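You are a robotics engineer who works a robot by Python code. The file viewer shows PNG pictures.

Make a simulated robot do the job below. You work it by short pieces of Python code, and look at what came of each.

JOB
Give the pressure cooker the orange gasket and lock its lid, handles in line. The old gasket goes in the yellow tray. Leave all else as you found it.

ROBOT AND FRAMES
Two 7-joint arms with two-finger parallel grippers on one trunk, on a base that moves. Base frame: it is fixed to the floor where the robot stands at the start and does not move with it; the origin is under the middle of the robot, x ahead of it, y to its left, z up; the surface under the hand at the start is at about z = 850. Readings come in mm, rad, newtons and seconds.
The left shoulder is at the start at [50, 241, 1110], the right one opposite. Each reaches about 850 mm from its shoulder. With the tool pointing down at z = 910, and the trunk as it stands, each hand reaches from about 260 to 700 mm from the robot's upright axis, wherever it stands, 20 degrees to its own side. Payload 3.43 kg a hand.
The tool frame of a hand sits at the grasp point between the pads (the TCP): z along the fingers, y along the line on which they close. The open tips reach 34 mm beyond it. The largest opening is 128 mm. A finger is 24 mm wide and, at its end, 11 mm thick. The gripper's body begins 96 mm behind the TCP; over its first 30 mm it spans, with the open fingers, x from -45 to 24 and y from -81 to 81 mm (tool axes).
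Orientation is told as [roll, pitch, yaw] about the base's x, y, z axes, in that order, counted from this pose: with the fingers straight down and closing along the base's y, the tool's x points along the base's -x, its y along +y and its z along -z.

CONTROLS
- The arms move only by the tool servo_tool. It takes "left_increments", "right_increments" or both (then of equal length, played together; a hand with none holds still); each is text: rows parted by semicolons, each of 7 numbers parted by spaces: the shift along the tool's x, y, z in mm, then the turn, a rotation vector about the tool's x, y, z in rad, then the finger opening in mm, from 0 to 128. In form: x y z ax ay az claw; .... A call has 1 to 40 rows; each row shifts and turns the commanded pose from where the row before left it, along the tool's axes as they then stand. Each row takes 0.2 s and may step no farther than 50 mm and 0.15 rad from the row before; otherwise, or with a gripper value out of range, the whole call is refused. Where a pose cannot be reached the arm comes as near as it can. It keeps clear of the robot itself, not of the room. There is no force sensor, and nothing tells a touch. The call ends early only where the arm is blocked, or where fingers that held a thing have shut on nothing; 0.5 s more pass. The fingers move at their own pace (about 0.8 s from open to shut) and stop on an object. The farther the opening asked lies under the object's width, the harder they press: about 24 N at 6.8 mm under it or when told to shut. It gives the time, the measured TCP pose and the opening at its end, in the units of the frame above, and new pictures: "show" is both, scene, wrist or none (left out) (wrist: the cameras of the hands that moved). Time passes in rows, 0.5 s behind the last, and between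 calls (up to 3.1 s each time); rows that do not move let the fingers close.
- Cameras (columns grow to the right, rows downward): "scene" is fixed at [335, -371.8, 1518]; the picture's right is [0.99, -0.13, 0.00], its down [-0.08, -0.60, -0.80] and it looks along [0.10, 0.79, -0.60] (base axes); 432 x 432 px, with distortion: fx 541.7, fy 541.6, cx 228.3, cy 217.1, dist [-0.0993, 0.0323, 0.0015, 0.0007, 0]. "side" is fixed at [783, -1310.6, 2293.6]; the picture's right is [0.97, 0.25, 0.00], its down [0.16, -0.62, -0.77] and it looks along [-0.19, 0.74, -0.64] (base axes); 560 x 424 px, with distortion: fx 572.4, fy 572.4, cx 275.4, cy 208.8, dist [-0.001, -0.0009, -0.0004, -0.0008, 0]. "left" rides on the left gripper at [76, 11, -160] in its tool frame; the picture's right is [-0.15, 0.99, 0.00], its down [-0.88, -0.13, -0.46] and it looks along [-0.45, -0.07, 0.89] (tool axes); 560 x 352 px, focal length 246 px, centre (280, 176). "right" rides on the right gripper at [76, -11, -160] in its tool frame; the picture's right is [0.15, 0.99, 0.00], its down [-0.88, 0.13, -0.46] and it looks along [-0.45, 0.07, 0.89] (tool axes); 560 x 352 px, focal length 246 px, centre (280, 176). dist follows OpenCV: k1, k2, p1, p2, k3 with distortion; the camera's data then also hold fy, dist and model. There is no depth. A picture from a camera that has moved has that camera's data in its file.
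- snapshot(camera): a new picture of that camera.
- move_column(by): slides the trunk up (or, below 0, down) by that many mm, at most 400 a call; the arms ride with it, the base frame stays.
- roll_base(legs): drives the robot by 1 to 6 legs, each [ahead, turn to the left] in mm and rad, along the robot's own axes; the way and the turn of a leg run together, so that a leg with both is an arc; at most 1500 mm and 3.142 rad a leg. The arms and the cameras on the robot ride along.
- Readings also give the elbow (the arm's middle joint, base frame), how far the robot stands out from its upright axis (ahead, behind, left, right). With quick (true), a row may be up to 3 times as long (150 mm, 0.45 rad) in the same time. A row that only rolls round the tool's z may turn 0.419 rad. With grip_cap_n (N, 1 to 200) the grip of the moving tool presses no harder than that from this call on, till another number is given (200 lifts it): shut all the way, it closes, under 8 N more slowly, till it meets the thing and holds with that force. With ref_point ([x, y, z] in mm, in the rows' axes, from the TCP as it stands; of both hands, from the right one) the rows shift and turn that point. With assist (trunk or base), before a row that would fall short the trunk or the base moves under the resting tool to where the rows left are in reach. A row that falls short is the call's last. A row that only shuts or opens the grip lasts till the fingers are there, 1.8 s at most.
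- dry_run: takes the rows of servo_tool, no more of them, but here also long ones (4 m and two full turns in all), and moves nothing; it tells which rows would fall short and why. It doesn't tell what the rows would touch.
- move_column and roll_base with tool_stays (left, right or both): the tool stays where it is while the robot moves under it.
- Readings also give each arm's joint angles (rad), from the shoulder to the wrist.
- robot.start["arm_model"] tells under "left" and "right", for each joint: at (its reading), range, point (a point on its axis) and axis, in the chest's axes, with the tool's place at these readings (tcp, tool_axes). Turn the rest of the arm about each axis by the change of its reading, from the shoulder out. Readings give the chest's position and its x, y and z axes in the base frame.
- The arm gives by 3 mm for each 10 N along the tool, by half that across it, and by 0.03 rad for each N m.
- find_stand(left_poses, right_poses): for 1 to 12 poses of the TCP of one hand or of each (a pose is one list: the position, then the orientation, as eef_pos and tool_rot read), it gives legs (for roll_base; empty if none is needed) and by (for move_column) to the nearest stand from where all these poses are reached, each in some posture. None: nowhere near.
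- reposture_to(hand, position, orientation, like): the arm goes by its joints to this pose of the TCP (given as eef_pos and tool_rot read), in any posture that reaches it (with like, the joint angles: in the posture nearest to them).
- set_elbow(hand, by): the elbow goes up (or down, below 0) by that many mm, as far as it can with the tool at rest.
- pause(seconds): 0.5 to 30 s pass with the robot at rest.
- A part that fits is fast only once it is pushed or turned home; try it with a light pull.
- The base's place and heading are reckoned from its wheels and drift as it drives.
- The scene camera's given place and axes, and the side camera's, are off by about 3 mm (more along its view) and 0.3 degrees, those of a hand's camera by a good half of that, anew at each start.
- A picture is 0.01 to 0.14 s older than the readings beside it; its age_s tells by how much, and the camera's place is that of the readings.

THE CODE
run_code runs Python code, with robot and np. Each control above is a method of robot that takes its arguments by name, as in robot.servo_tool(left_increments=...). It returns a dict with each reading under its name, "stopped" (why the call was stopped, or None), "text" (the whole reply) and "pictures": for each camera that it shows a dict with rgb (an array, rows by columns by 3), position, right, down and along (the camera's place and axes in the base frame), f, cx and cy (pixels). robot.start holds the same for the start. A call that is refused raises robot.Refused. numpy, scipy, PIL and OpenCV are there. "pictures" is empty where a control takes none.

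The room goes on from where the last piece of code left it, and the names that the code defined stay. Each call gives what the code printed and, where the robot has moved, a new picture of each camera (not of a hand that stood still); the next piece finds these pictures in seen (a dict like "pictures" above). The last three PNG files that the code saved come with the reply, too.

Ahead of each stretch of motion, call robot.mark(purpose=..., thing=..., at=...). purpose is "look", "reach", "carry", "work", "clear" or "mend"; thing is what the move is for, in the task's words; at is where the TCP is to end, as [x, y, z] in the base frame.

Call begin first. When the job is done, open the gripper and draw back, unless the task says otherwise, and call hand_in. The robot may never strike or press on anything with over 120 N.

Request:
begin()

```text
The code runs in /workdir/runs/start0.
t: 0.0
left_eef_pos: [501.9, 125.8, 1138.8]
left_tool_rot: [-0.001, 0.0, 0.0]
left_opening: 128.2
left_joint angles: [2.044, 0.337, -1.463, 1.134, -1.253, 1.988, -2.251]
left_elbow: [315.1, 327.2, 1247.3]
right_eef_pos: [372.0, 23.5, 1138.7]
right_tool_rot: [0.003, 0.0, 0.001]
right_opening: 128.0
right_joint angles: [1.981, 0.068, -1.194, 1.396, -1.199, 2.011, -1.649]
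right_elbow: [329.9, -243.7, 1238.5]
trunk travel left (down, up): [-281.0, 120.0]
robot x, y, heading: [0.4, 3.5, -0.002]
stands out: [549.0, 280.0, 391.0, 309.0]
chest position: [0.7, 0.4, 1109.2]
chest axes: [[1.0, 0.0, 0.0], [0.0, 1.0, 0.0], [0.0, 0.0, 1.0]]
at 0 s; pictures: scene, right, left, side
```

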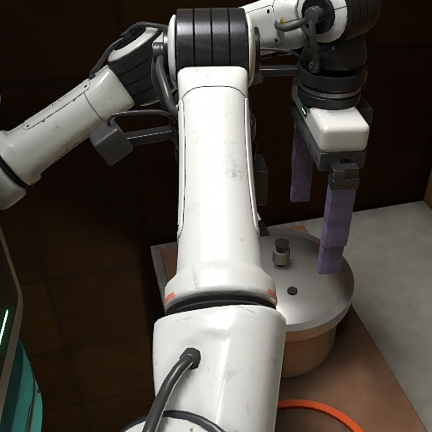

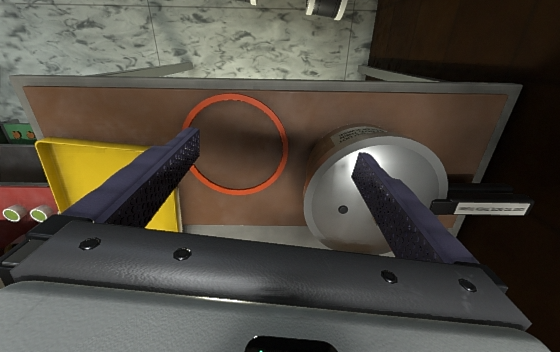

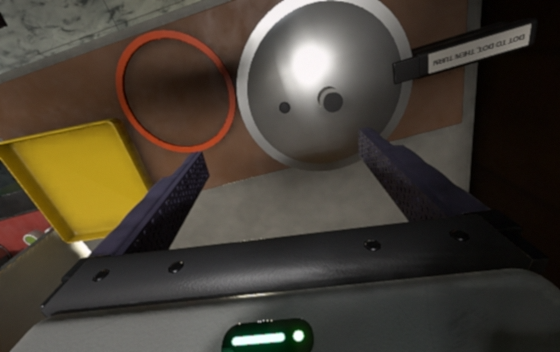

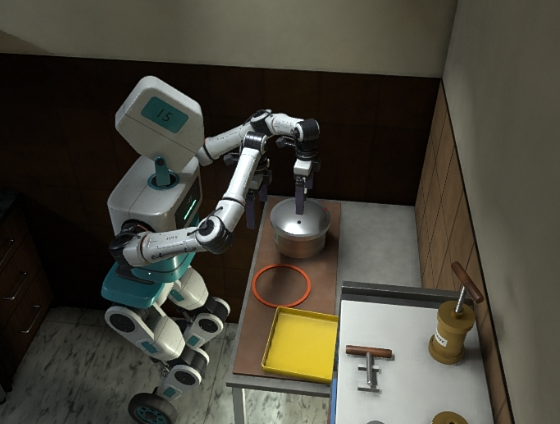

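```python
from PIL import Image
import cv2
S=robot.start
print(S.keys())
for k,p in S['pictures'].items():
    print(k,{a:(b if a!='rgb' else b.shape) for a,b in p.items()})
def save(p,name,box=None,sc=3):
    im=Image.fromarray(np.asarray(p['rgb'] if isinstance(p,dict) else p).astype(np.uint8))
    if box: im=im.crop(box)
    im=im.resize((int(im.width*sc),int(im.height*sc)),Image.LANCZOS)
    im.save(name)
save(S['pictures']['left'],'l.png',sc=2.5)
save(S['pictures']['right'],'r.png',sc=2.5)
save(S['pictures']['side'],'s.png',box=(200,150,440,410),sc=4)
print(S['arm_model'])
```

```text
dict_keys(['stopped', 'text', 't', 'left_eef_pos', 'left_tool_rot', 'left_opening', 'left_joint angles', 'left_elbow', 'right_eef_pos', 'right_tool_rot', 'right_opening', 'right_joint angles', 'right_elbow', 'trunk travel left (down, up)', 'robot x, y, heading', 'stands out', 'chest position', 'chest axes', 'pictures', 'arm_model'])
scene {'position': array([ 335. , -371.8, 1518. ]), 'right': array([ 0.9916, -0.1295,  0.    ]), 'down': array([-0.0782, -0.5989, -0.797 ]), 'along': array([ 0.1032,  0.7903, -0.604 ]), 'f': 541.7, 'cx': 228.3, 'cy': 217.1, 'fy': 541.6, 'dist': array([-0.0993,  0.0323,  0.0015,  0.0007,  0.    ]), 'model': 'radial', 'age_s': 0.063, 'rgb': (432, 432, 3)}
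right {'position': array([ 296.8,   10.8, 1298.4]), 'right': array([-0.1452,  0.9894,  0.0012]), 'down': array([0.8809, 0.1288, 0.4553]), 'along': array([ 0.4504,  0.0672, -0.8903]), 'f': 245.6, 'cx': 280.0, 'cy': 176.0, 'age_s': 0.046, 'rgb': (352, 560, 3)}
left {'position': array([ 425. ,  137.5, 1298.3]), 'right': array([1.462e-01, 9.893e-01, 1.000e-04]), 'down': array([ 0.8805, -0.1302,  0.4558]), 'along': array([ 0.4509, -0.0666, -0.8901]), 'f': 245.6, 'cx': 280.0, 'cy': 176.0, 'age_s': 0.049, 'rgb': (352, 560, 3)}
side {'position': array([  783. , -1310.6,  2293.6]), 'right': array([0.9673, 0.2535, 0.    ]), 'down': array([ 0.1625, -0.6199, -0.7677]), 'along': array([-0.1946,  0.7426, -0.6408]), 'f': 572.4, 'cx': 275.4, 'cy': 208.8, 'fy': 572.4, 'dist': array([-0.001 , -0.0009, -0.0004, -0.0008,  0.    ]), 'model': 'radial', 'age_s': 0.075, 'rgb': (424, 560, 3)}
{'left': {'at': [2.04396, 0.33772, -1.46311, 1.13446, -1.25315, 1.98706, -2.25235], 'range': [[-1.15192, 2.96706], [-0.40143, 2.56563], [-2.56563, 2.56563], [0.03491, 2.51327], [-2.86234, 2.86234], [-2.00713, 2.00713], [-3.00197, 3.00197]], 'point': [[50.0, 176.8, 0.0], [50.0, 241.2, 0.0], [128.1, 272.0, 40.0], [315.2, 325.1, 138.2], [383.7, 270.9, 182.7], [501.3, 126.0, 265.2], [501.3, 126.0, 210.2]], 'axis': [[0.0, -1.0, 0.0], [-0.4557, 0.0, 0.8902], [-0.8399, -0.3313, -0.4299], [0.4847, -0.1015, -0.8688], [-0.5763, 0.7101, -0.4045], [0.7765, 0.6301, 0.0001], [-0.0001, 0.0, 1.0]], 'slides': [False, False, False, False, False, False, False], 'tcp': [501.3, 126.0, 29.2], 'tool_axes': [[-1.0, -0.0002, -0.0001], [-0.0002, 1.0, 0.0], [0.0001, 0.0, -1.0]]}, 'right': {'at': [1.98025, 0.06842, -1.19398, 1.39679, -1.19956, 2.00992, -1.64969], 'range': [[-1.15192, 2.96706], [-0.40143, 2.56563], [-2.56563, 2.56563],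 [0.03491, 2.51327], [-2.86234, 2.86234], [-2.00713, 2.00713], [-3.00197, 3.00197]], 'point': [[50.0, -176.7, 0.0], [50.0, -241.1, 0.0], [135.1, -247.5, 36.9], [331.9, -243.8, 130.4], [357.1, -161.8, 177.9], [371.7, 22.2, 264.8], [371.7, 22.3, 209.8]], 'axis': [[0.0, -1.0, 0.0], [0.3982, 0.0, -0.9173], [0.9152, -0.0683, 0.3972], [-0.3933, -0.3671, 0.8429], [0.0715, 0.9018, 0.4261], [-0.9969, 0.0792, -0.0002], [0.0003, 0.001, -1.0]], 'slides': [False, False, False, False, False, False, False], 'tcp': [371.8, 22.4, 28.8], 'tool_axes': [[-1.0, 0.0003, -0.0003], [0.0003, 1.0, 0.001], [0.0003, 0.001, -1.0]]}}
at 0 s; pictures: l.png, r.png, s.png
```

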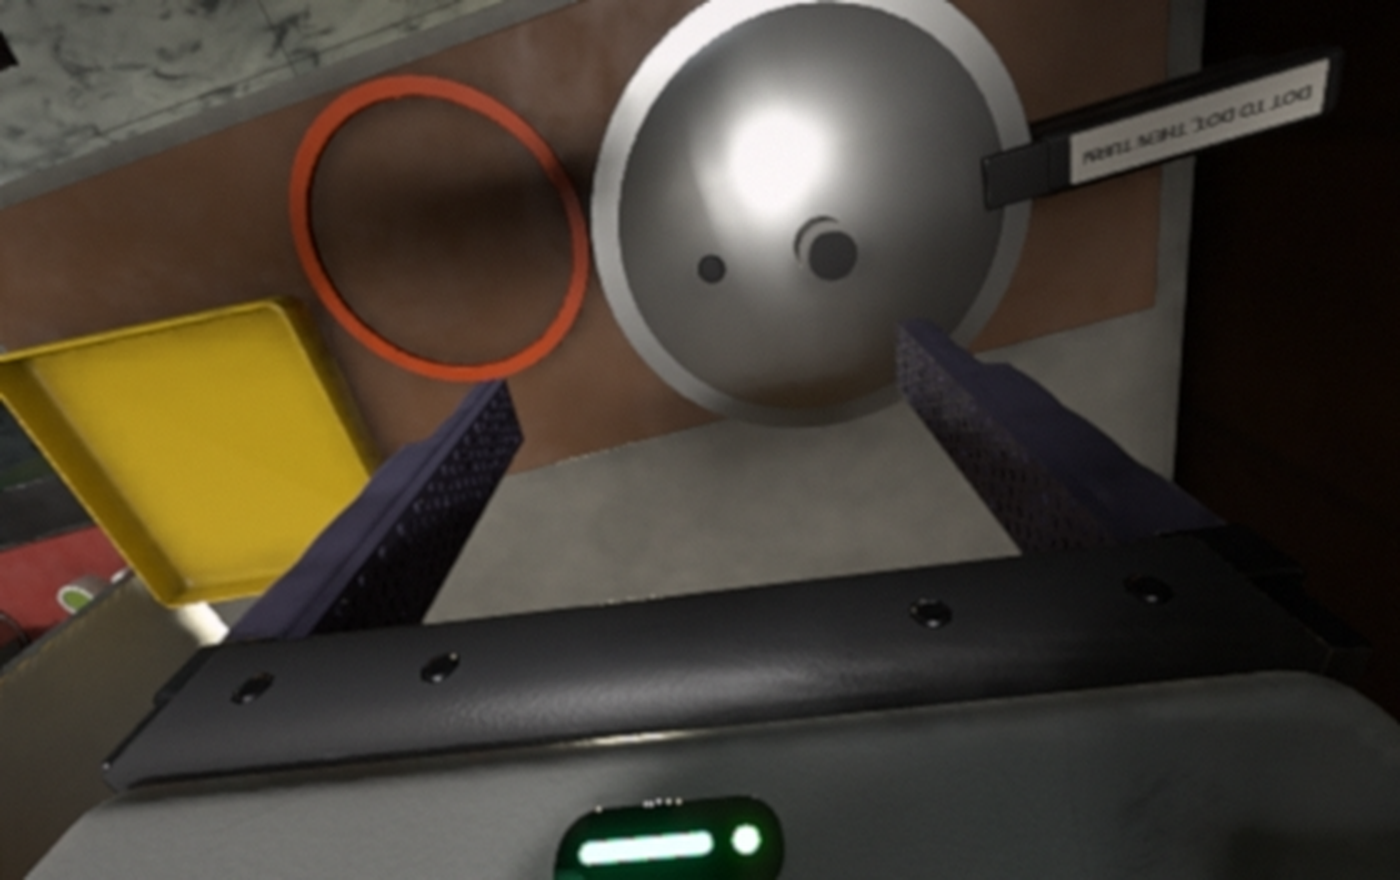

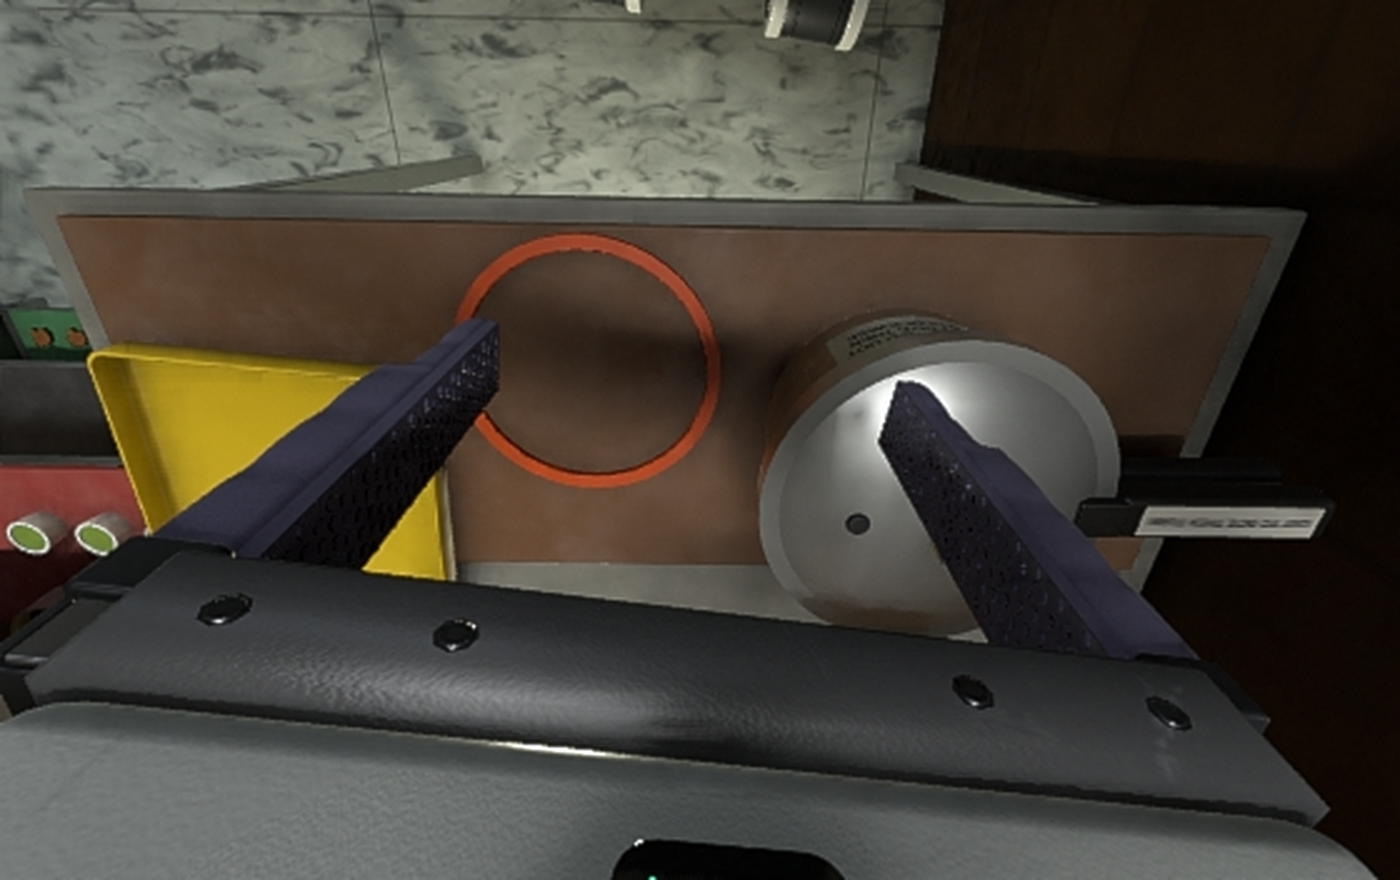

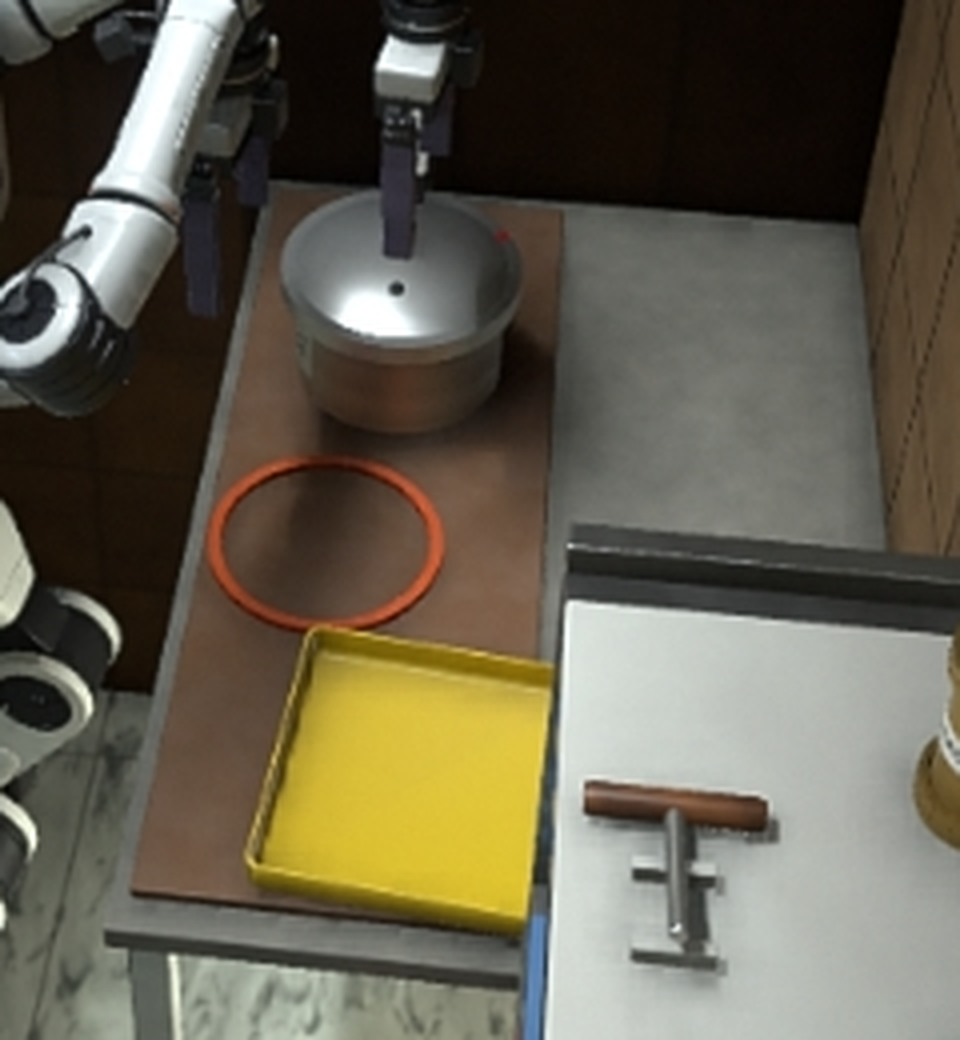

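```python
P0=S['pictures']
def ray(p,u,v):
    f=p['f'];fy=p.get('fy',f)
    if 'dist' in p:
        K=np.array([[f,0,p['cx']],[0,fy,p['cy']],[0,0,1.]])
        x,y=cv2.undistortPoints(np.array([[[u,v]]],float),K,np.array(p['dist']))[0,0]
    else: x=(u-p['cx'])/f;y=(v-p['cy'])/fy
    d=np.array(p['along'])+x*np.array(p['right'])+y*np.array(p['down'])
    return np.array(p['position'],float),d/np.linalg.norm(d)
def atz(p,u,v,z):
    o,d=ray(p,u,v);return o+d*(z-o[2])/d[2]
def proj(p,X):
    X=np.atleast_2d(np.array(X,float))-p['position']
    c=np.stack([X@p['right'],X@p['down'],X@p['along']],1)
    f=p['f'];fy=p.get('fy',f)
    K=np.array([[f,0,p['cx']],[0,fy,p['cy']],[0,0,1.]])
    return cv2.projectPoints(c,np.zeros(3),np.zeros(3),K,np.array(p.get('dist',np.zeros(5)),float))[0][:,0]
def tri(*obs):
    A=np.zeros((3,3));b=np.zeros(3);R=[]
    for p,u,v in obs:
        o,d=ray(p,u,v);M=np.eye(3)-np.outer(d,d);A+=M;b+=M@o;R.append((o,M))
    X=np.linalg.solve(A,b)
    return X.round(1),[round(float(np.linalg.norm(M@(X-o))),1) for o,M in R]
L,R_,SC,SD=P0['left'],P0['right'],P0['scene'],P0['side']
print('small valve',tri((L,711/2.5,268/2.5),(R_,858/2.5,523/2.5),(SC,292,290),(SD,200+396/4,150+288/4)))
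print('knob top',tri((L,832/2.5,255/2.5),(SC,282,243)))
print('label corner',tri((L,1071/2.5,184/2.5),(R_,1136/2.5,535/2.5)))
print('label corner',tri((L,1070/2.5,136/2.5),(R_,1146/2.5,507/2.5)))
print('label corner',tri((L,1329/2.5,59/2.5),(R_,1326/2.5,509/2.5)))
print('label corner',tri((L,1323/2.5,113/2.5),(R_,1311/2.5,536/2.5)))
save(R_,'r.png',box=(310,110,410,160),sc=12)
save(SC,'sc.png',box=(240,200,432,432),sc=5)
save(SD,'s.png',box=(255,180,345,270),sc=11)
```

```text
small valve (array([ 486.6,  133.2, 1003. ]), [1.7, 1.4, 1.8, 2.9])
knob top (array([ 480.5,  183.8, 1041.5]), [1.3, 1.3])
label corner (array([ 472.8,  298.9, 1000. ]), [0.4, 0.4])
label corner (array([ 453. ,  295.5, 1000.3]), [0.8, 0.8])
label corner (array([ 438.9,  397.2, 1001.7]), [0.2, 0.2])
label corner (array([459.5, 404. , 998.4]), [0.0, 0.0])
at 0 s; pictures: r.png, sc.png, s.png
```

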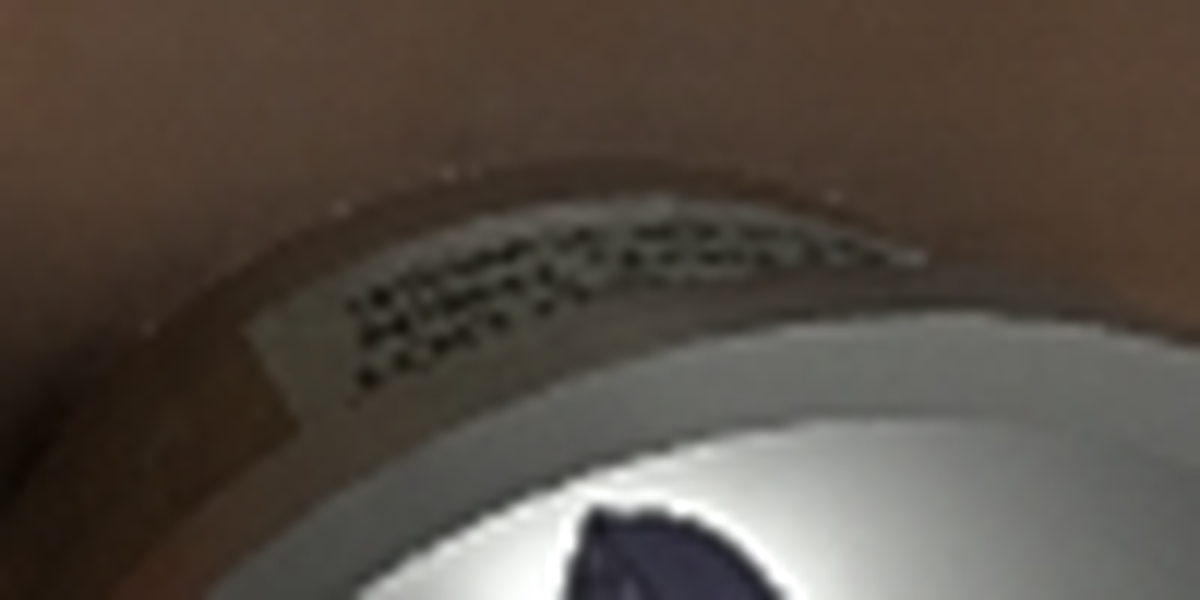

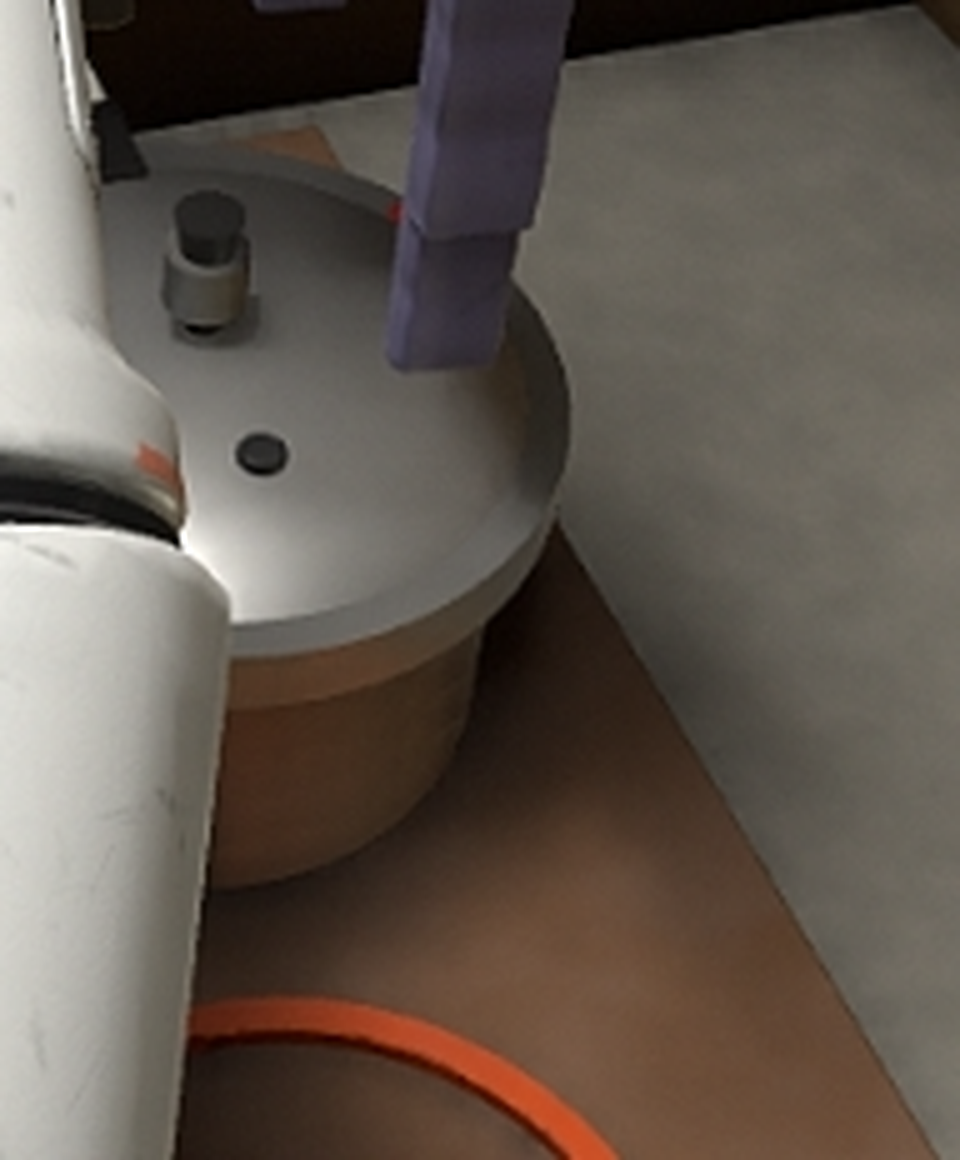

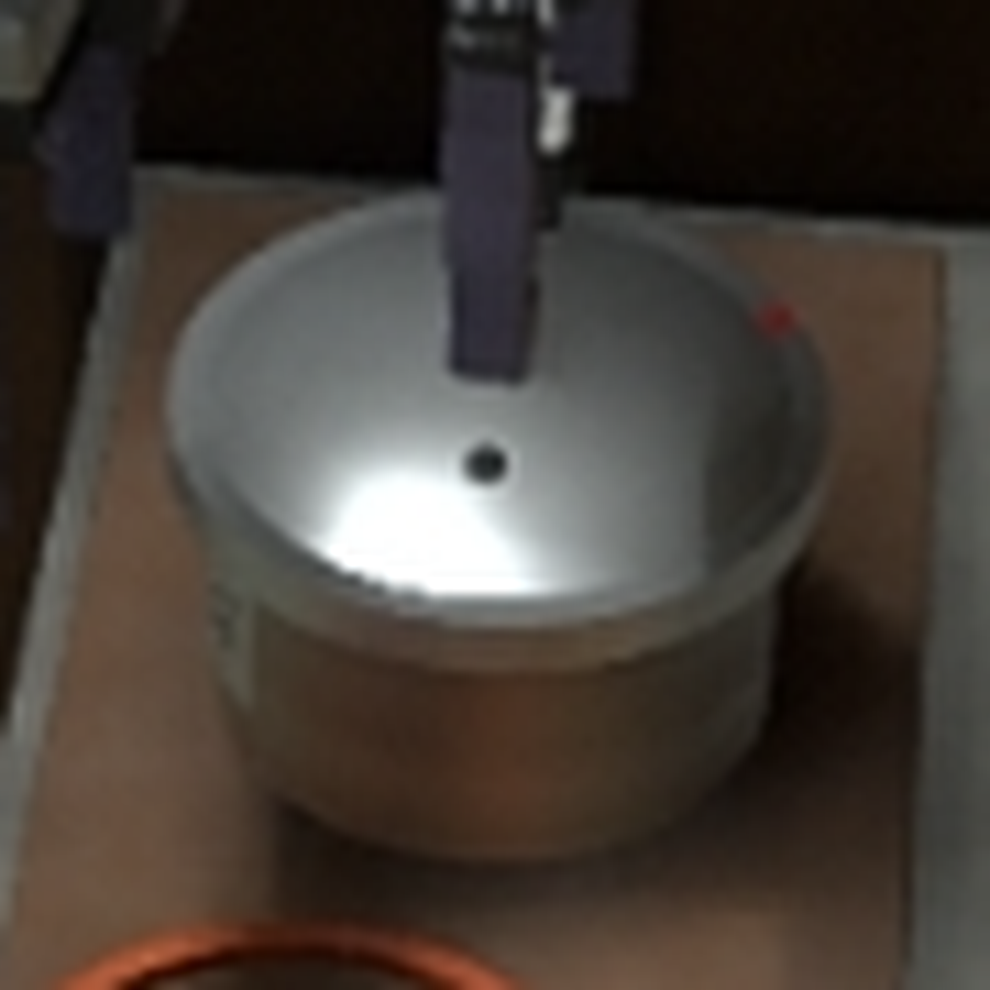

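```python
from scipy.optimize import least_squares
def fitcircle(obs,x0,fixz=None):
    def res(q):
        z=q[3] if fixz is None else fixz
        return [np.linalg.norm(atz(p,u,v,z)[:2]-q[:2])-q[2] for p,u,v in obs]
    r=least_squares(res,x0);return r.x.round(1),np.round(r.fun,1)
def pts(p,l,sc=1,o=(0,0)): return [(p,o[0]+u/sc,o[1]+v/sc) for u,v in l]
obs=pts(L,[(592,215),(620,100),(690,12),(1000,70),(1030,200),(1000,290),(800,427),(700,403),(620,320)],2.5)+pts(R_,[(758,520),(790,430),(860,368),(970,340),(1070,375),(1118,450),(780,600)],2.5)+pts(SC,[(570,420),(540,320),(500,565),(400,628),(260,657),(300,158)],5,(240,200))+pts(SD,[(168,410),(830,410),(500,628),(300,575),(720,565),(250,265),(720,255)],11,(255,180))
print('lid outer',fitcircle(obs,[480,183,110,980]))
obs=pts(L,[(290,205),(410,74),(589,250),(470,382),(350,340),(530,125)],2.5)+pts(R_,[(580,233),(720,365),(595,489),(480,280),(690,440),(680,275)],2.5)+pts(SD,[(207,540),(445,540),(325,456),(325,632)],4,(200,150))+pts(SC,[(300,997),(500,1050),(600,1130)],5,(240,200))
print('ring outer',fitcircle(obs,[430,-30,100,860]))
obs=pts(L,[(312,205),(415,96),(573,250),(465,366)],2.5)+pts(R_,[(580,252),(706,365),(595,473)],2.5)+pts(SD,[(222,540),(430,540),(325,470),(325,618)],4,(200,150))
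print('ring inner',fitcircle(obs,[430,-30,100,860]))
def topview(p,z,x0,x1,y0,y1,s=2,grid=50):
    # up = +x, left = +y
    xs=np.arange(x1,x0,-1/s);ys=np.arange(y1,y0,-1/s)
    X,Y=np.meshgrid(xs,ys,indexing='ij')
    uv=proj(p,np.stack([X.ravel(),Y.ravel(),np.full(X.size,z)],1)).reshape(*X.shape,2).astype(np.float32)-0.5
    im=cv2.remap(np.asarray(p['rgb']).astype(np.uint8),uv[...,0],uv[...,1],cv2.INTER_CUBIC)
    if grid:
        for x in range(int(np.ceil(x0/grid))*grid,int(x1),grid):
            r=int((x1-x)*s);cv2.line(im,(0,r),(8,r),(0,255,0),1);cv2.putText(im,str(x),(10,r+4),0,0.4,(0,255,0))
            for y in range(int(np.ceil(y0/grid))*grid,int(y1),grid): cv2.circle(im,(int((y1-y)*s),r),1,(0,255,0),-1)
        for y in range(int(np.ceil(y0/grid))*grid,int(y1),grid):
            c=int((y1-y)*s);cv2.line(im,(c,0),(c,8),(0,255,0),1);cv2.putText(im,str(y),(c-12,20),0,0.4,(0,255,0))
    return im
Image.fromarray(topview(SD,853,250,950,-500,500,1.3)).save('a.png')
Image.fromarray(topview(R_,853,250,950,-500,500,1.3)).save('b.png')
Image.fromarray(topview(L,853,250,950,-500,500,1.3)).save('c.png')
```

```text
lid outer (array([480.5, 181.2, 105.2, 987.7]), array([-1.7, -0.6,  1.2,  0.2,  1.1, -1.9, -2.8, -3.6, -3.9,  1.3,  0.4,
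        1.4,  1.2, -0.8,  1.2,  8.3,  0.7, -1.2,  2.2,  3.5,  3.3, -2.3,
       -1.8,  1.9, -1.5, -4.2, -4.2, -0.3,  3. ]))
ring outer (array([470.2, -46. ,  98.4, 872.4]), array([-2.7,  0.6,  1.9, -0.2,  2.7,  1.9,  1.7, -1.6,  0.9, -0.5, -6.4,
        1.1, -1.3,  3.5,  2.4, -1.5, -2.4,  0. , -0.1]))
ring inner (array([470.4, -43.3,  85.8, 870.1]), array([-0.1,  1.6,  0.6,  0.8,  2.1, -1.8, -0.6, -0.3,  2.9, -2.3, -2.9]))
at 0 s; pictures: a.png, b.png, c.png
```

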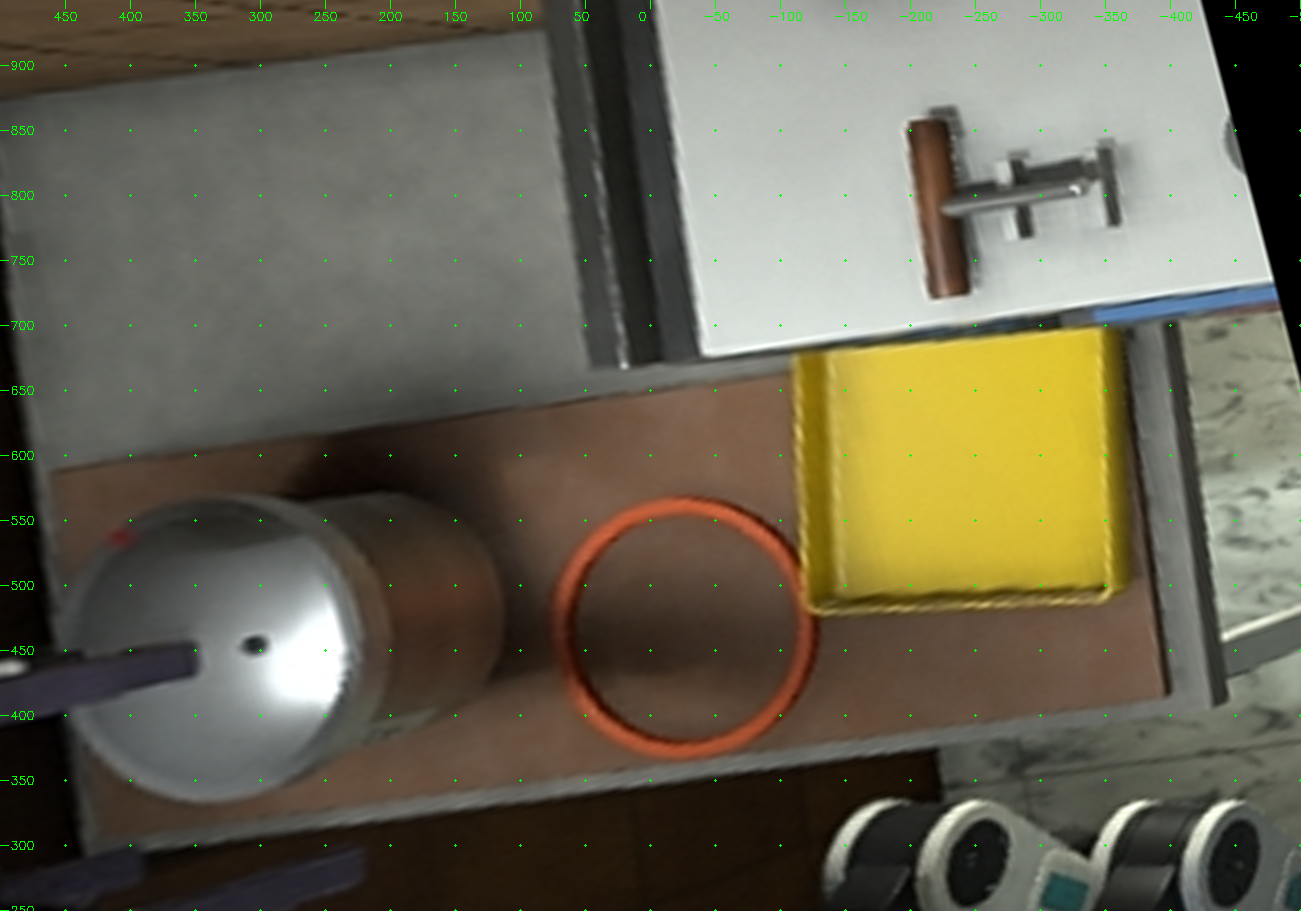

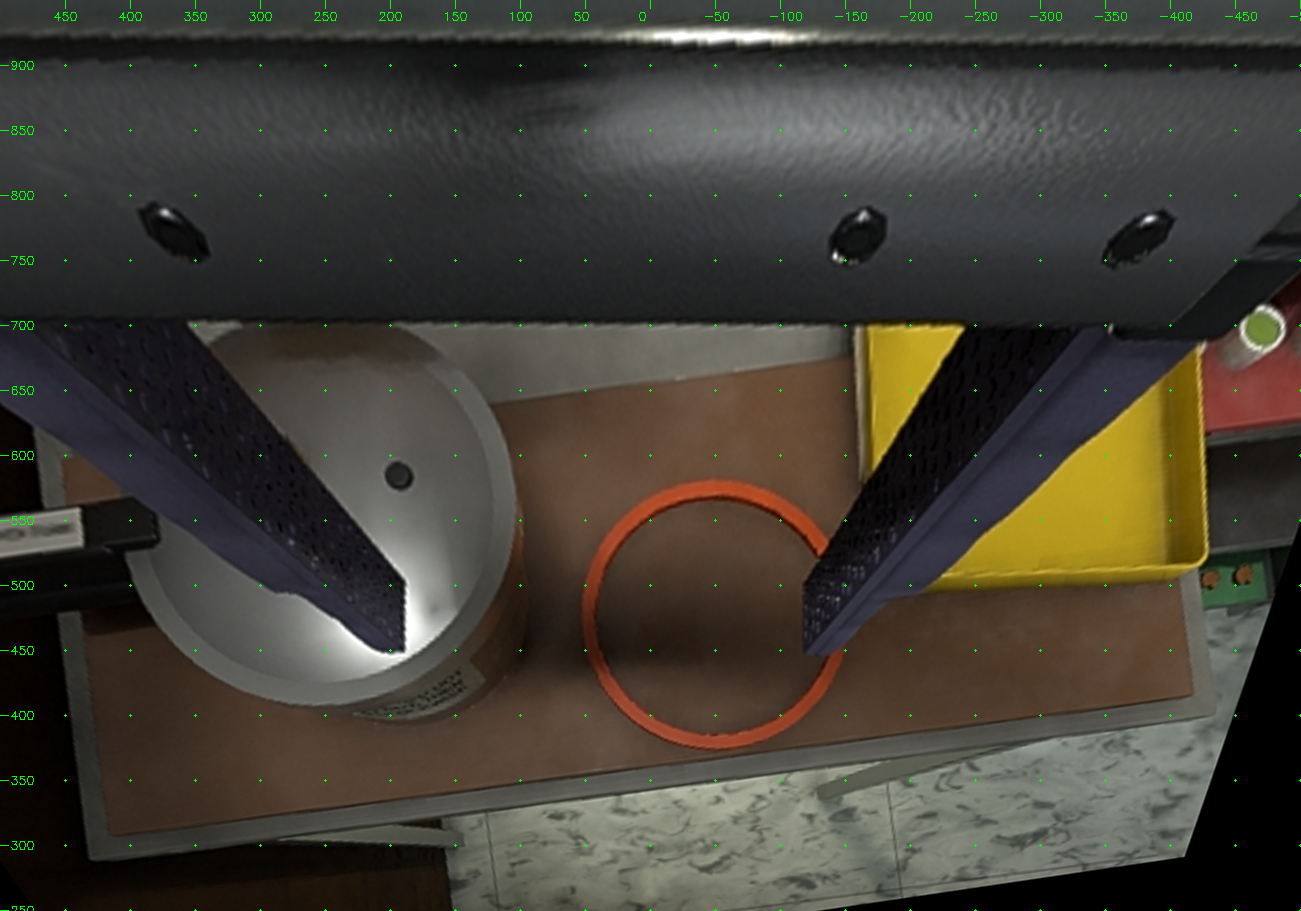

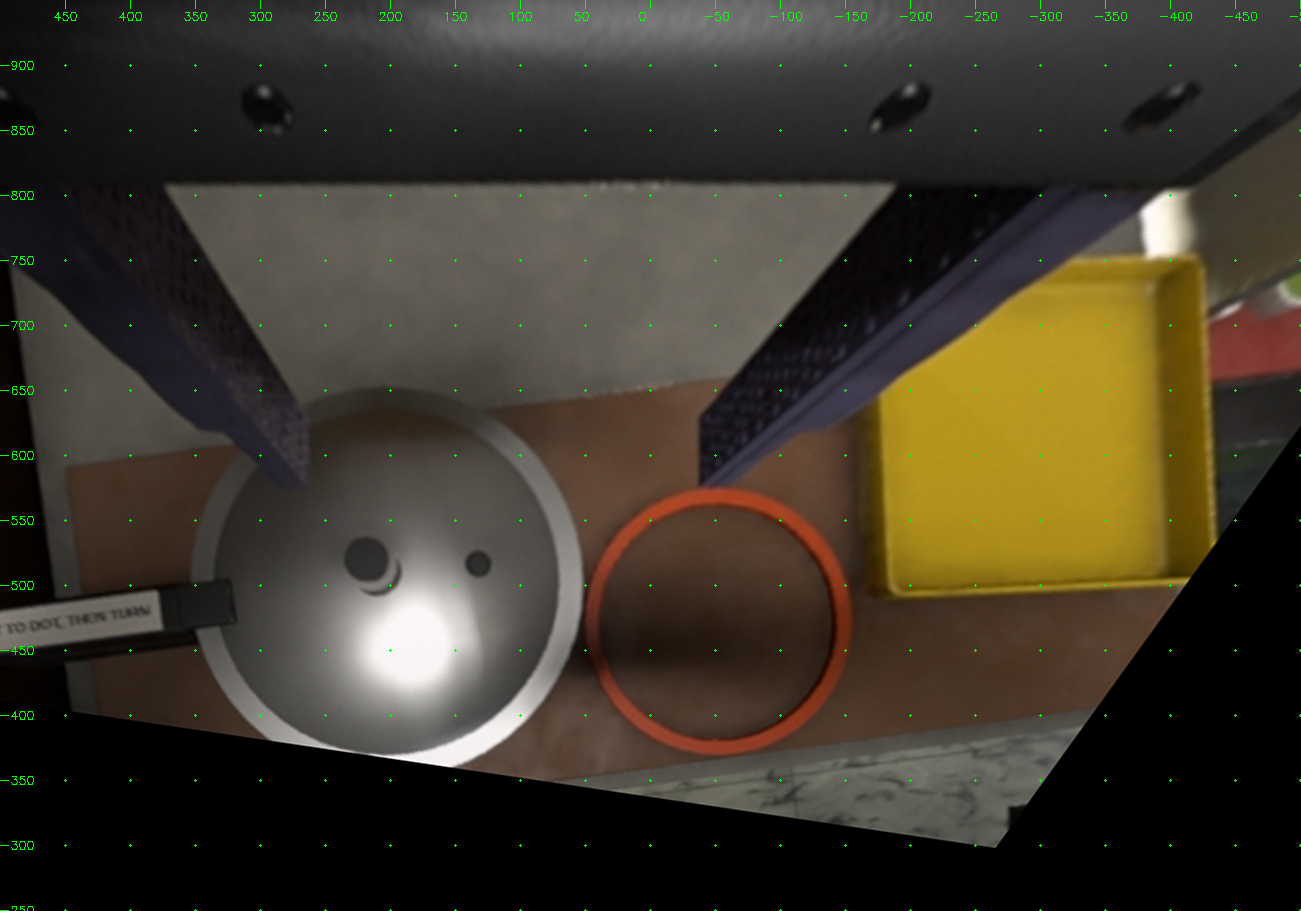

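```python
def cylview(p,c,r,a0,a1,z0,z1,s=6):
    an=np.radians(np.arange(a0,a1,np.degrees(1/s/r)));zs=np.arange(z1,z0,-1/s)
    Z,A=np.meshgrid(zs,an,indexing='ij')
    X=np.stack([c[0]+r*np.cos(A).ravel(),c[1]+r*np.sin(A).ravel(),Z.ravel()],1)
    uv=proj(p,X).reshape(*Z.shape,2).astype(np.float32)-0.5
    return cv2.remap(np.asarray(p['rgb']).astype(np.float32),uv[...,0],uv[...,1],cv2.INTER_LANCZOS4)
def avg(cam,n=6):
    ps=[robot.snapshot(camera=cam)['pictures'][cam] for i in range(n)]
    p=dict(ps[-1]);p['rgb']=np.mean([q['rgb'].astype(float) for q in ps],0);return p
Ra=avg('right',8)
im=cylview(Ra,(480.5,181.2),92,150,260,865,975)
Image.fromarray(np.clip(im*2.3,0,255).astype(np.uint8)).save('a.png')
print('wall',atz(R_,942/2.5,10/2.5,0),atz(R_,924/2.5,160/2.5,0))
print('wall side',atz(SD,60,305,0),atz(SD,235,323,0))
print('mat corner',tri((R_,59/2.5,215/2.5),(SD,200+132/4,150+890/4)),tri((R_,1269/2.5,238/2.5),(SD,200+273/4,150+192/4)),tri((L,1154/2.5,305/2.5),(SD,200+563/4,150+211/4),(SC,240+318/5,200+127/5)))
save(np.clip(Ra['rgb']*3,0,255),'r.png',box=(420,160,550,240),sc=9)
La=avg('left',8)
save(np.clip(La['rgb']*3,0,255),'l.png',box=(380,0,560,110),sc=7)
```

```text
wall [ 56.44688218 404.99438332   0.        ] [291.73017374 447.84399487   0.        ]
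wall side [-799.20007459  307.37601915    0.        ] [117.39533361 425.55011075   0.        ]
mat corner (array([ 414.6, -403.6,  864.1]), [3.5, 3.5]) (array([306.9, 396.9, 871. ]), [1.1, 1.1]) (array([588.8, 443.8, 862.5]), [2.8, 3.5, 3.3])
at 0 s; pictures: a.png, r.png, l.png
```

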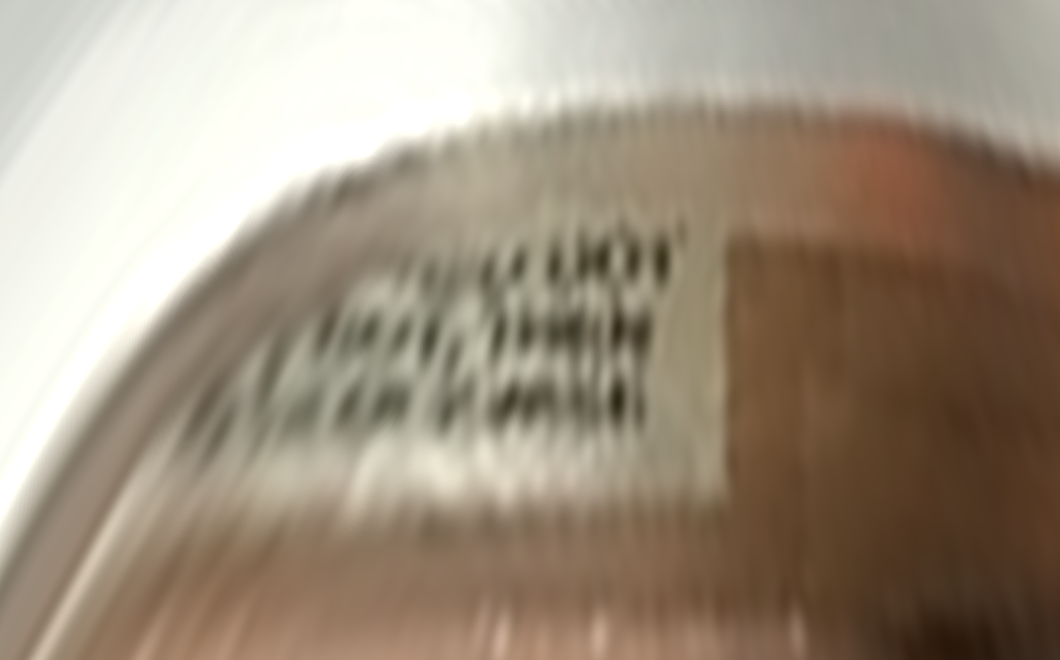

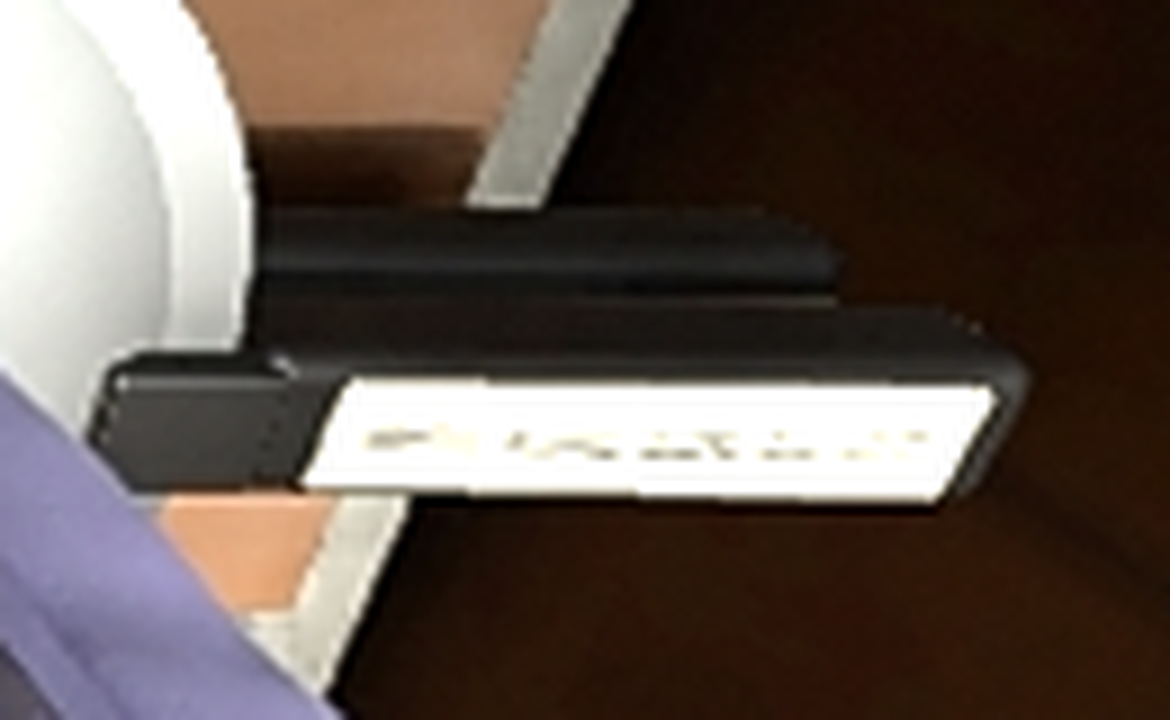

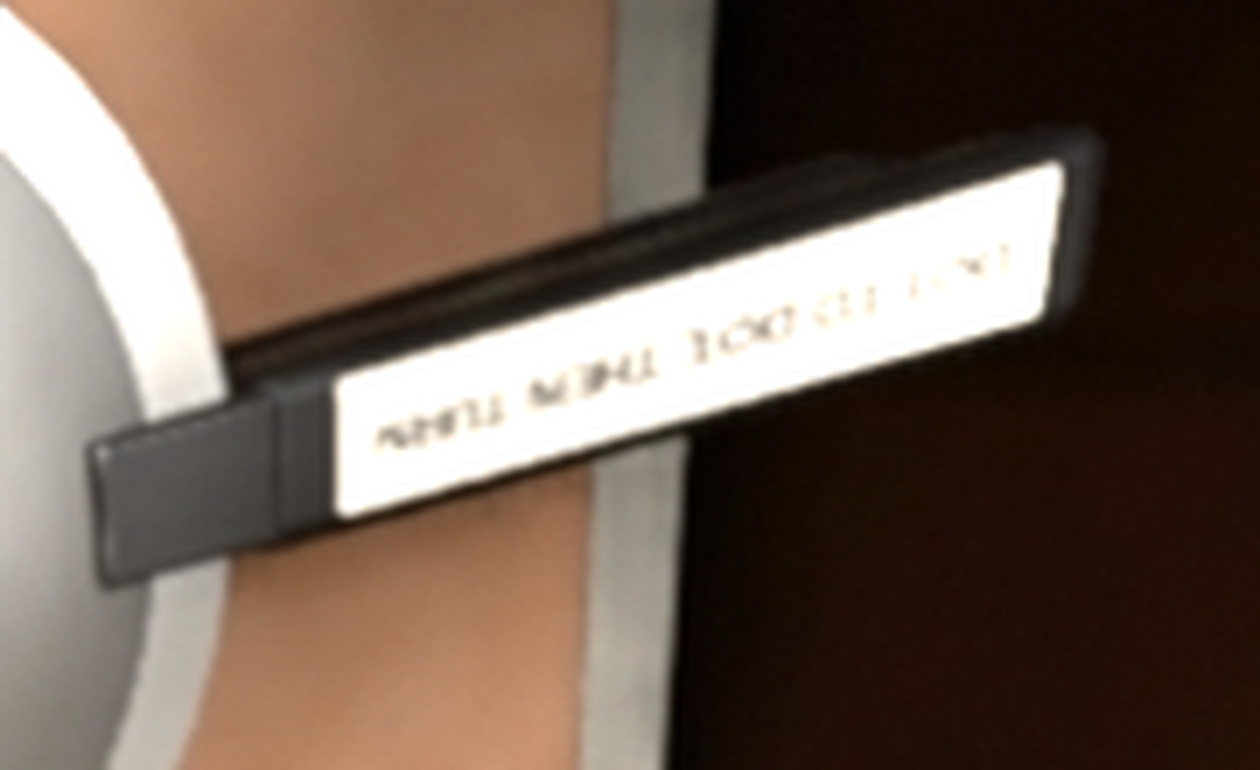

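```python
C=np.array([480.5,182.])
def pol(X,c=None):
    c=C if c is None else c
    d=np.array(X)[:2]-c[:2];return round(float(np.hypot(*d)),1),round(float(np.degrees(np.arctan2(d[1],d[0]))),1),round(float(X[2]),1)
print('dot',pol(atz(SD,255+778/11,180+320/11,988)),pol(atz(SC,240+397/5,200+212/5,988)))
for n,(u,v) in dict(l1=(335,380),l2=(338,518),l3=(1062,162),l4=(1045,315),b1=(88,440),b2=(102,588),b3=(268,398),b4=(278,540),h1=(270,380),h2=(280,548),e1=(1100,135),e2=(1078,310)).items():
    X=atz(L,380+u/7,v/7,1000);print(n,X.round(1),pol(X))
th=np.radians(98.2);er=np.array([np.cos(th),np.sin(th),0]);et=np.array([-np.sin(th),np.cos(th),0])
def onplane(p,u,v,X0,n):
    o,d=ray(p,u,v);return o+d*((X0-o)@n)/(d@n)
for n,(u,v) in dict(top=(600,362),bot=(600,298),ptop=(600,248),pbot=(600,208),pend=(838,258),lend=(1028,372),b=(120,375),b2=(140,352),h=(280,362)).items():
    print(n,pol(onplane(R_,420+u/9,160+v/9,np.r_[C,0]+13*et,et)))
print('shelf',tri((SD,341,283),(SD,341,283.001)) if 0 else [atz(SD,341,283,z).round() for z in (1200,1300,1400)])
# wall
for z in (0,):print(atz(R_,930/2.5,80/2.5,z))
```

```text
dot (102.3, 38.9, 988.0) (94.8, 37.8, 988.0)
l1 [ 452.4  296.2 1000. ] (117.6, 103.8, 1000.0)
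l2 [ 472.9  299.1 1000. ] (117.4, 93.7, 1000.0)
l3 [ 438.4  398.9 1000. ] (220.9, 101.0, 1000.0)
l4 [ 459.1  402.6 1000. ] (221.6, 95.5, 1000.0)
b1 [ 455.4  258.7 1000. ] (80.7, 108.1, 1000.0)
b2 [ 478.2  262.3 1000. ] (80.3, 91.6, 1000.0)
b3 [ 453.5  286.1 1000. ] (107.6, 104.5, 1000.0)
b4 [ 474.9  289.9 1000. ] (108.1, 93.0, 1000.0)
h1 [ 450.9  286.2 1000. ] (108.3, 105.8, 1000.0)
h2 [ 476.2  290.4 1000. ] (108.5, 92.3, 1000.0)
e1 [ 435.6  403.3 1000. ] (225.8, 101.5, 1000.0)
e2 [ 459.2  407.4 1000. ] (226.4, 95.4, 1000.0)
top (158.7, 102.9, 996.8)
bot (173.7, 102.5, 976.8)
ptop (186.6, 102.2, 959.7)
pbot (197.6, 102.0, 944.9)
pend (225.7, 101.5, 963.0)
lend (225.3, 101.5, 999.6)
b (79.3, 107.6, 1000.8)
b2 (86.3, 106.9, 994.0)
h (107.1, 105.2, 996.9)
shelf [array([ 691., -289., 1200.]), array([ 699., -383., 1300.]), array([ 707., -476., 1400.])]
[1.61573223e+02 4.17452106e+02 2.27373675e-13]
at 0 s; pictures: none, as the robot has not moved
```

```python
from scipy.spatial.transform import Rotation as Ro, Slerp
R0=np.diag([-1.,1,-1])
def Rof(rpy): return Ro.from_euler('xyz',rpy).as_matrix()@R0
def rpyof(R): return Ro.from_matrix(R@R0.T).as_euler('xyz')
def Ryaw(d): return Rof([0,0,np.radians(d)])
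AM=S['arm_model']
def fk(side,q,chest=(0.7,0.4,1109.2)):
    m=AM[side];Rm=np.eye(3);t=np.zeros(3);pts_=[]
    for i in range(7):
        p=np.array(m['point'][i]);a=np.array(m['axis'][i]);a/=np.linalg.norm(a)
        pts_.append(Rm@p+t)
        Ri=Ro.from_rotvec(a*(q[i]-m['at'][i])).as_matrix()
        t=t+Rm@(p-Ri@p);Rm=Rm@Ri
    return Rm@np.array(m['tcp'])+t+chest,Rm@np.array(m['tool_axes']).T,np.array(pts_)+chest
def rows_from(p,R,poses):
    out=[]
    for (p2,R2,g) in poses:
        d=R.T@(np.array(p2)-p);w=Ro.from_matrix(R.T@R2).as_rotvec()
        out.append(' '.join(['%.3f'%x for x in d]+['%.5f'%x for x in w]+['%.1f'%g]));p=np.array(p2,float);R=R2
    return '; '.join(out)
def line(p,R,p2,R2,g,step=30,ast=0.13,n=None,g0=None):
    p=np.array(p,float);p2=np.array(p2,float);w=Ro.from_matrix(R.T@R2).as_rotvec()
    n=n or max(1,int(np.ceil(max(np.linalg.norm(p2-p)/step,np.linalg.norm(w)/ast))))
    return [(p+(p2-p)*k/n,R@Ro.from_rotvec(w*k/n).as_matrix(),g) for k in range(1,n+1)]
pl=np.array(S['left_eef_pos']);Rl=Rof(S['left_tool_rot'])
for yaw in (97.7,-82.3):
    r=robot.dry_run(left_increments=rows_from(pl,Rl,line(pl,Rl,[462,303,1010],Ryaw(yaw),60)))
    print(yaw,r)
def ik(side,p,R,q0,elb=None,chest=(0.7,0.4,1109.2)):
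    rg=np.array(AM[side]['range'])
    def res(q):
        t,Rm,ps=fk(side,q,chest)
        e=np.r_[t-p,300*Ro.from_matrix(R.T@Rm).as_rotvec(),0.05*(q-q0)]
        if elb is not None:e=np.r_[e,0.02*(ps[3][2]-elb)]
        return e
    r=least_squares(res,np.clip(q0,rg[:,0]+1e-3,rg[:,1]-1e-3),bounds=(rg[:,0],rg[:,1]))
    return r.x,np.linalg.norm(r.fun[:6]),fk(side,r.x,chest)[2][3]
for yaw in (97.7,-82.3):
  for ez in (1120,1200,1250,1300,1350,1380):
    q,e,el=ik('left',np.array([462,303,1010.]),Ryaw(yaw),np.array(S['left_joint angles']),ez);print(yaw,ez,q.round(2),round(e,1),el.round())
```

```text
97.7 {'stopped': None, 'text': 'every row is in reach', 'every row is in reach': '', 'pictures': {}}
-82.3 {'stopped': None, 'text': 'left hand would fall short: row 7, 8, 9, 10, 11, 12 (row 7: joint 6, 7 at its end (1 is at the shoulder); short by 10.0 mm and 0.07 rad; another posture of the arm reaches the last pose; with assist the robot looks for a place from which the rows are in reach)', 'left hand would fall short': 'row 7, 8, 9, 10, 11, 12 (row 7: joint 6, 7 at its end (1 is at the shoulder); short by 10.0 mm and 0.07 rad; another posture of the arm reaches the last pose; with assist the robot looks for a place from which the rows are in reach)', 'pictures': {}}
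97.7 1120 [ 1.58  0.92 -1.15  1.68 -1.51  2.   -0.67] 0.0 [ 252.  478. 1120.]
97.7 1200 [ 2.08  0.95 -1.82  1.68 -1.27  1.7  -0.72] 0.0 [ 225.  482. 1200.]
97.7 1250 [ 2.35  0.87 -2.21  1.68 -1.1   1.53 -0.8 ] 0.0 [ 210.  468. 1250.]
97.7 1300 [ 2.55  0.72 -2.55  1.68 -0.9   1.35 -0.91] 0.0 [ 198.  437. 1300.]
97.7 1350 [ 2.56  0.71 -2.57  1.68 -0.89  1.34 -0.92] 0.0 [ 198.  435. 1303.]
97.7 1380 [ 2.56  0.71 -2.57  1.68 -0.89  1.34 -0.92] 0.0 [ 198.  435. 1303.]
-82.3 1120 [ 1.61  0.85 -1.16  2.11 -1.45  2.01 -3.  ] 154.3 [ 269.  462. 1127.]
-82.3 1200 [ 1.62  0.85 -1.16  2.11 -1.45  2.01 -3.  ] 154.3 [ 269.  462. 1127.]
-82.3 1250 [ 1.62  0.85 -1.16  2.11 -1.45  2.01 -3.  ] 154.3 [ 269.  462. 1127.]
-82.3 1300 [ 1.62  0.85 -1.16  2.11 -1.45  2.01 -3.  ] 154.3 [ 269.  462. 1127.]
-82.3 1350 [ 1.62  0.85 -1.16  2.11 -1.45  2.01 -3.  ] 154.3 [ 269.  462. 1127.]
-82.3 1380 [ 1.62  0.85 -1.16  2.11 -1.45  2.01 -3.  ] 154.3 [ 269.  462. 1127.]
at 0 s; pictures: scene, side
```

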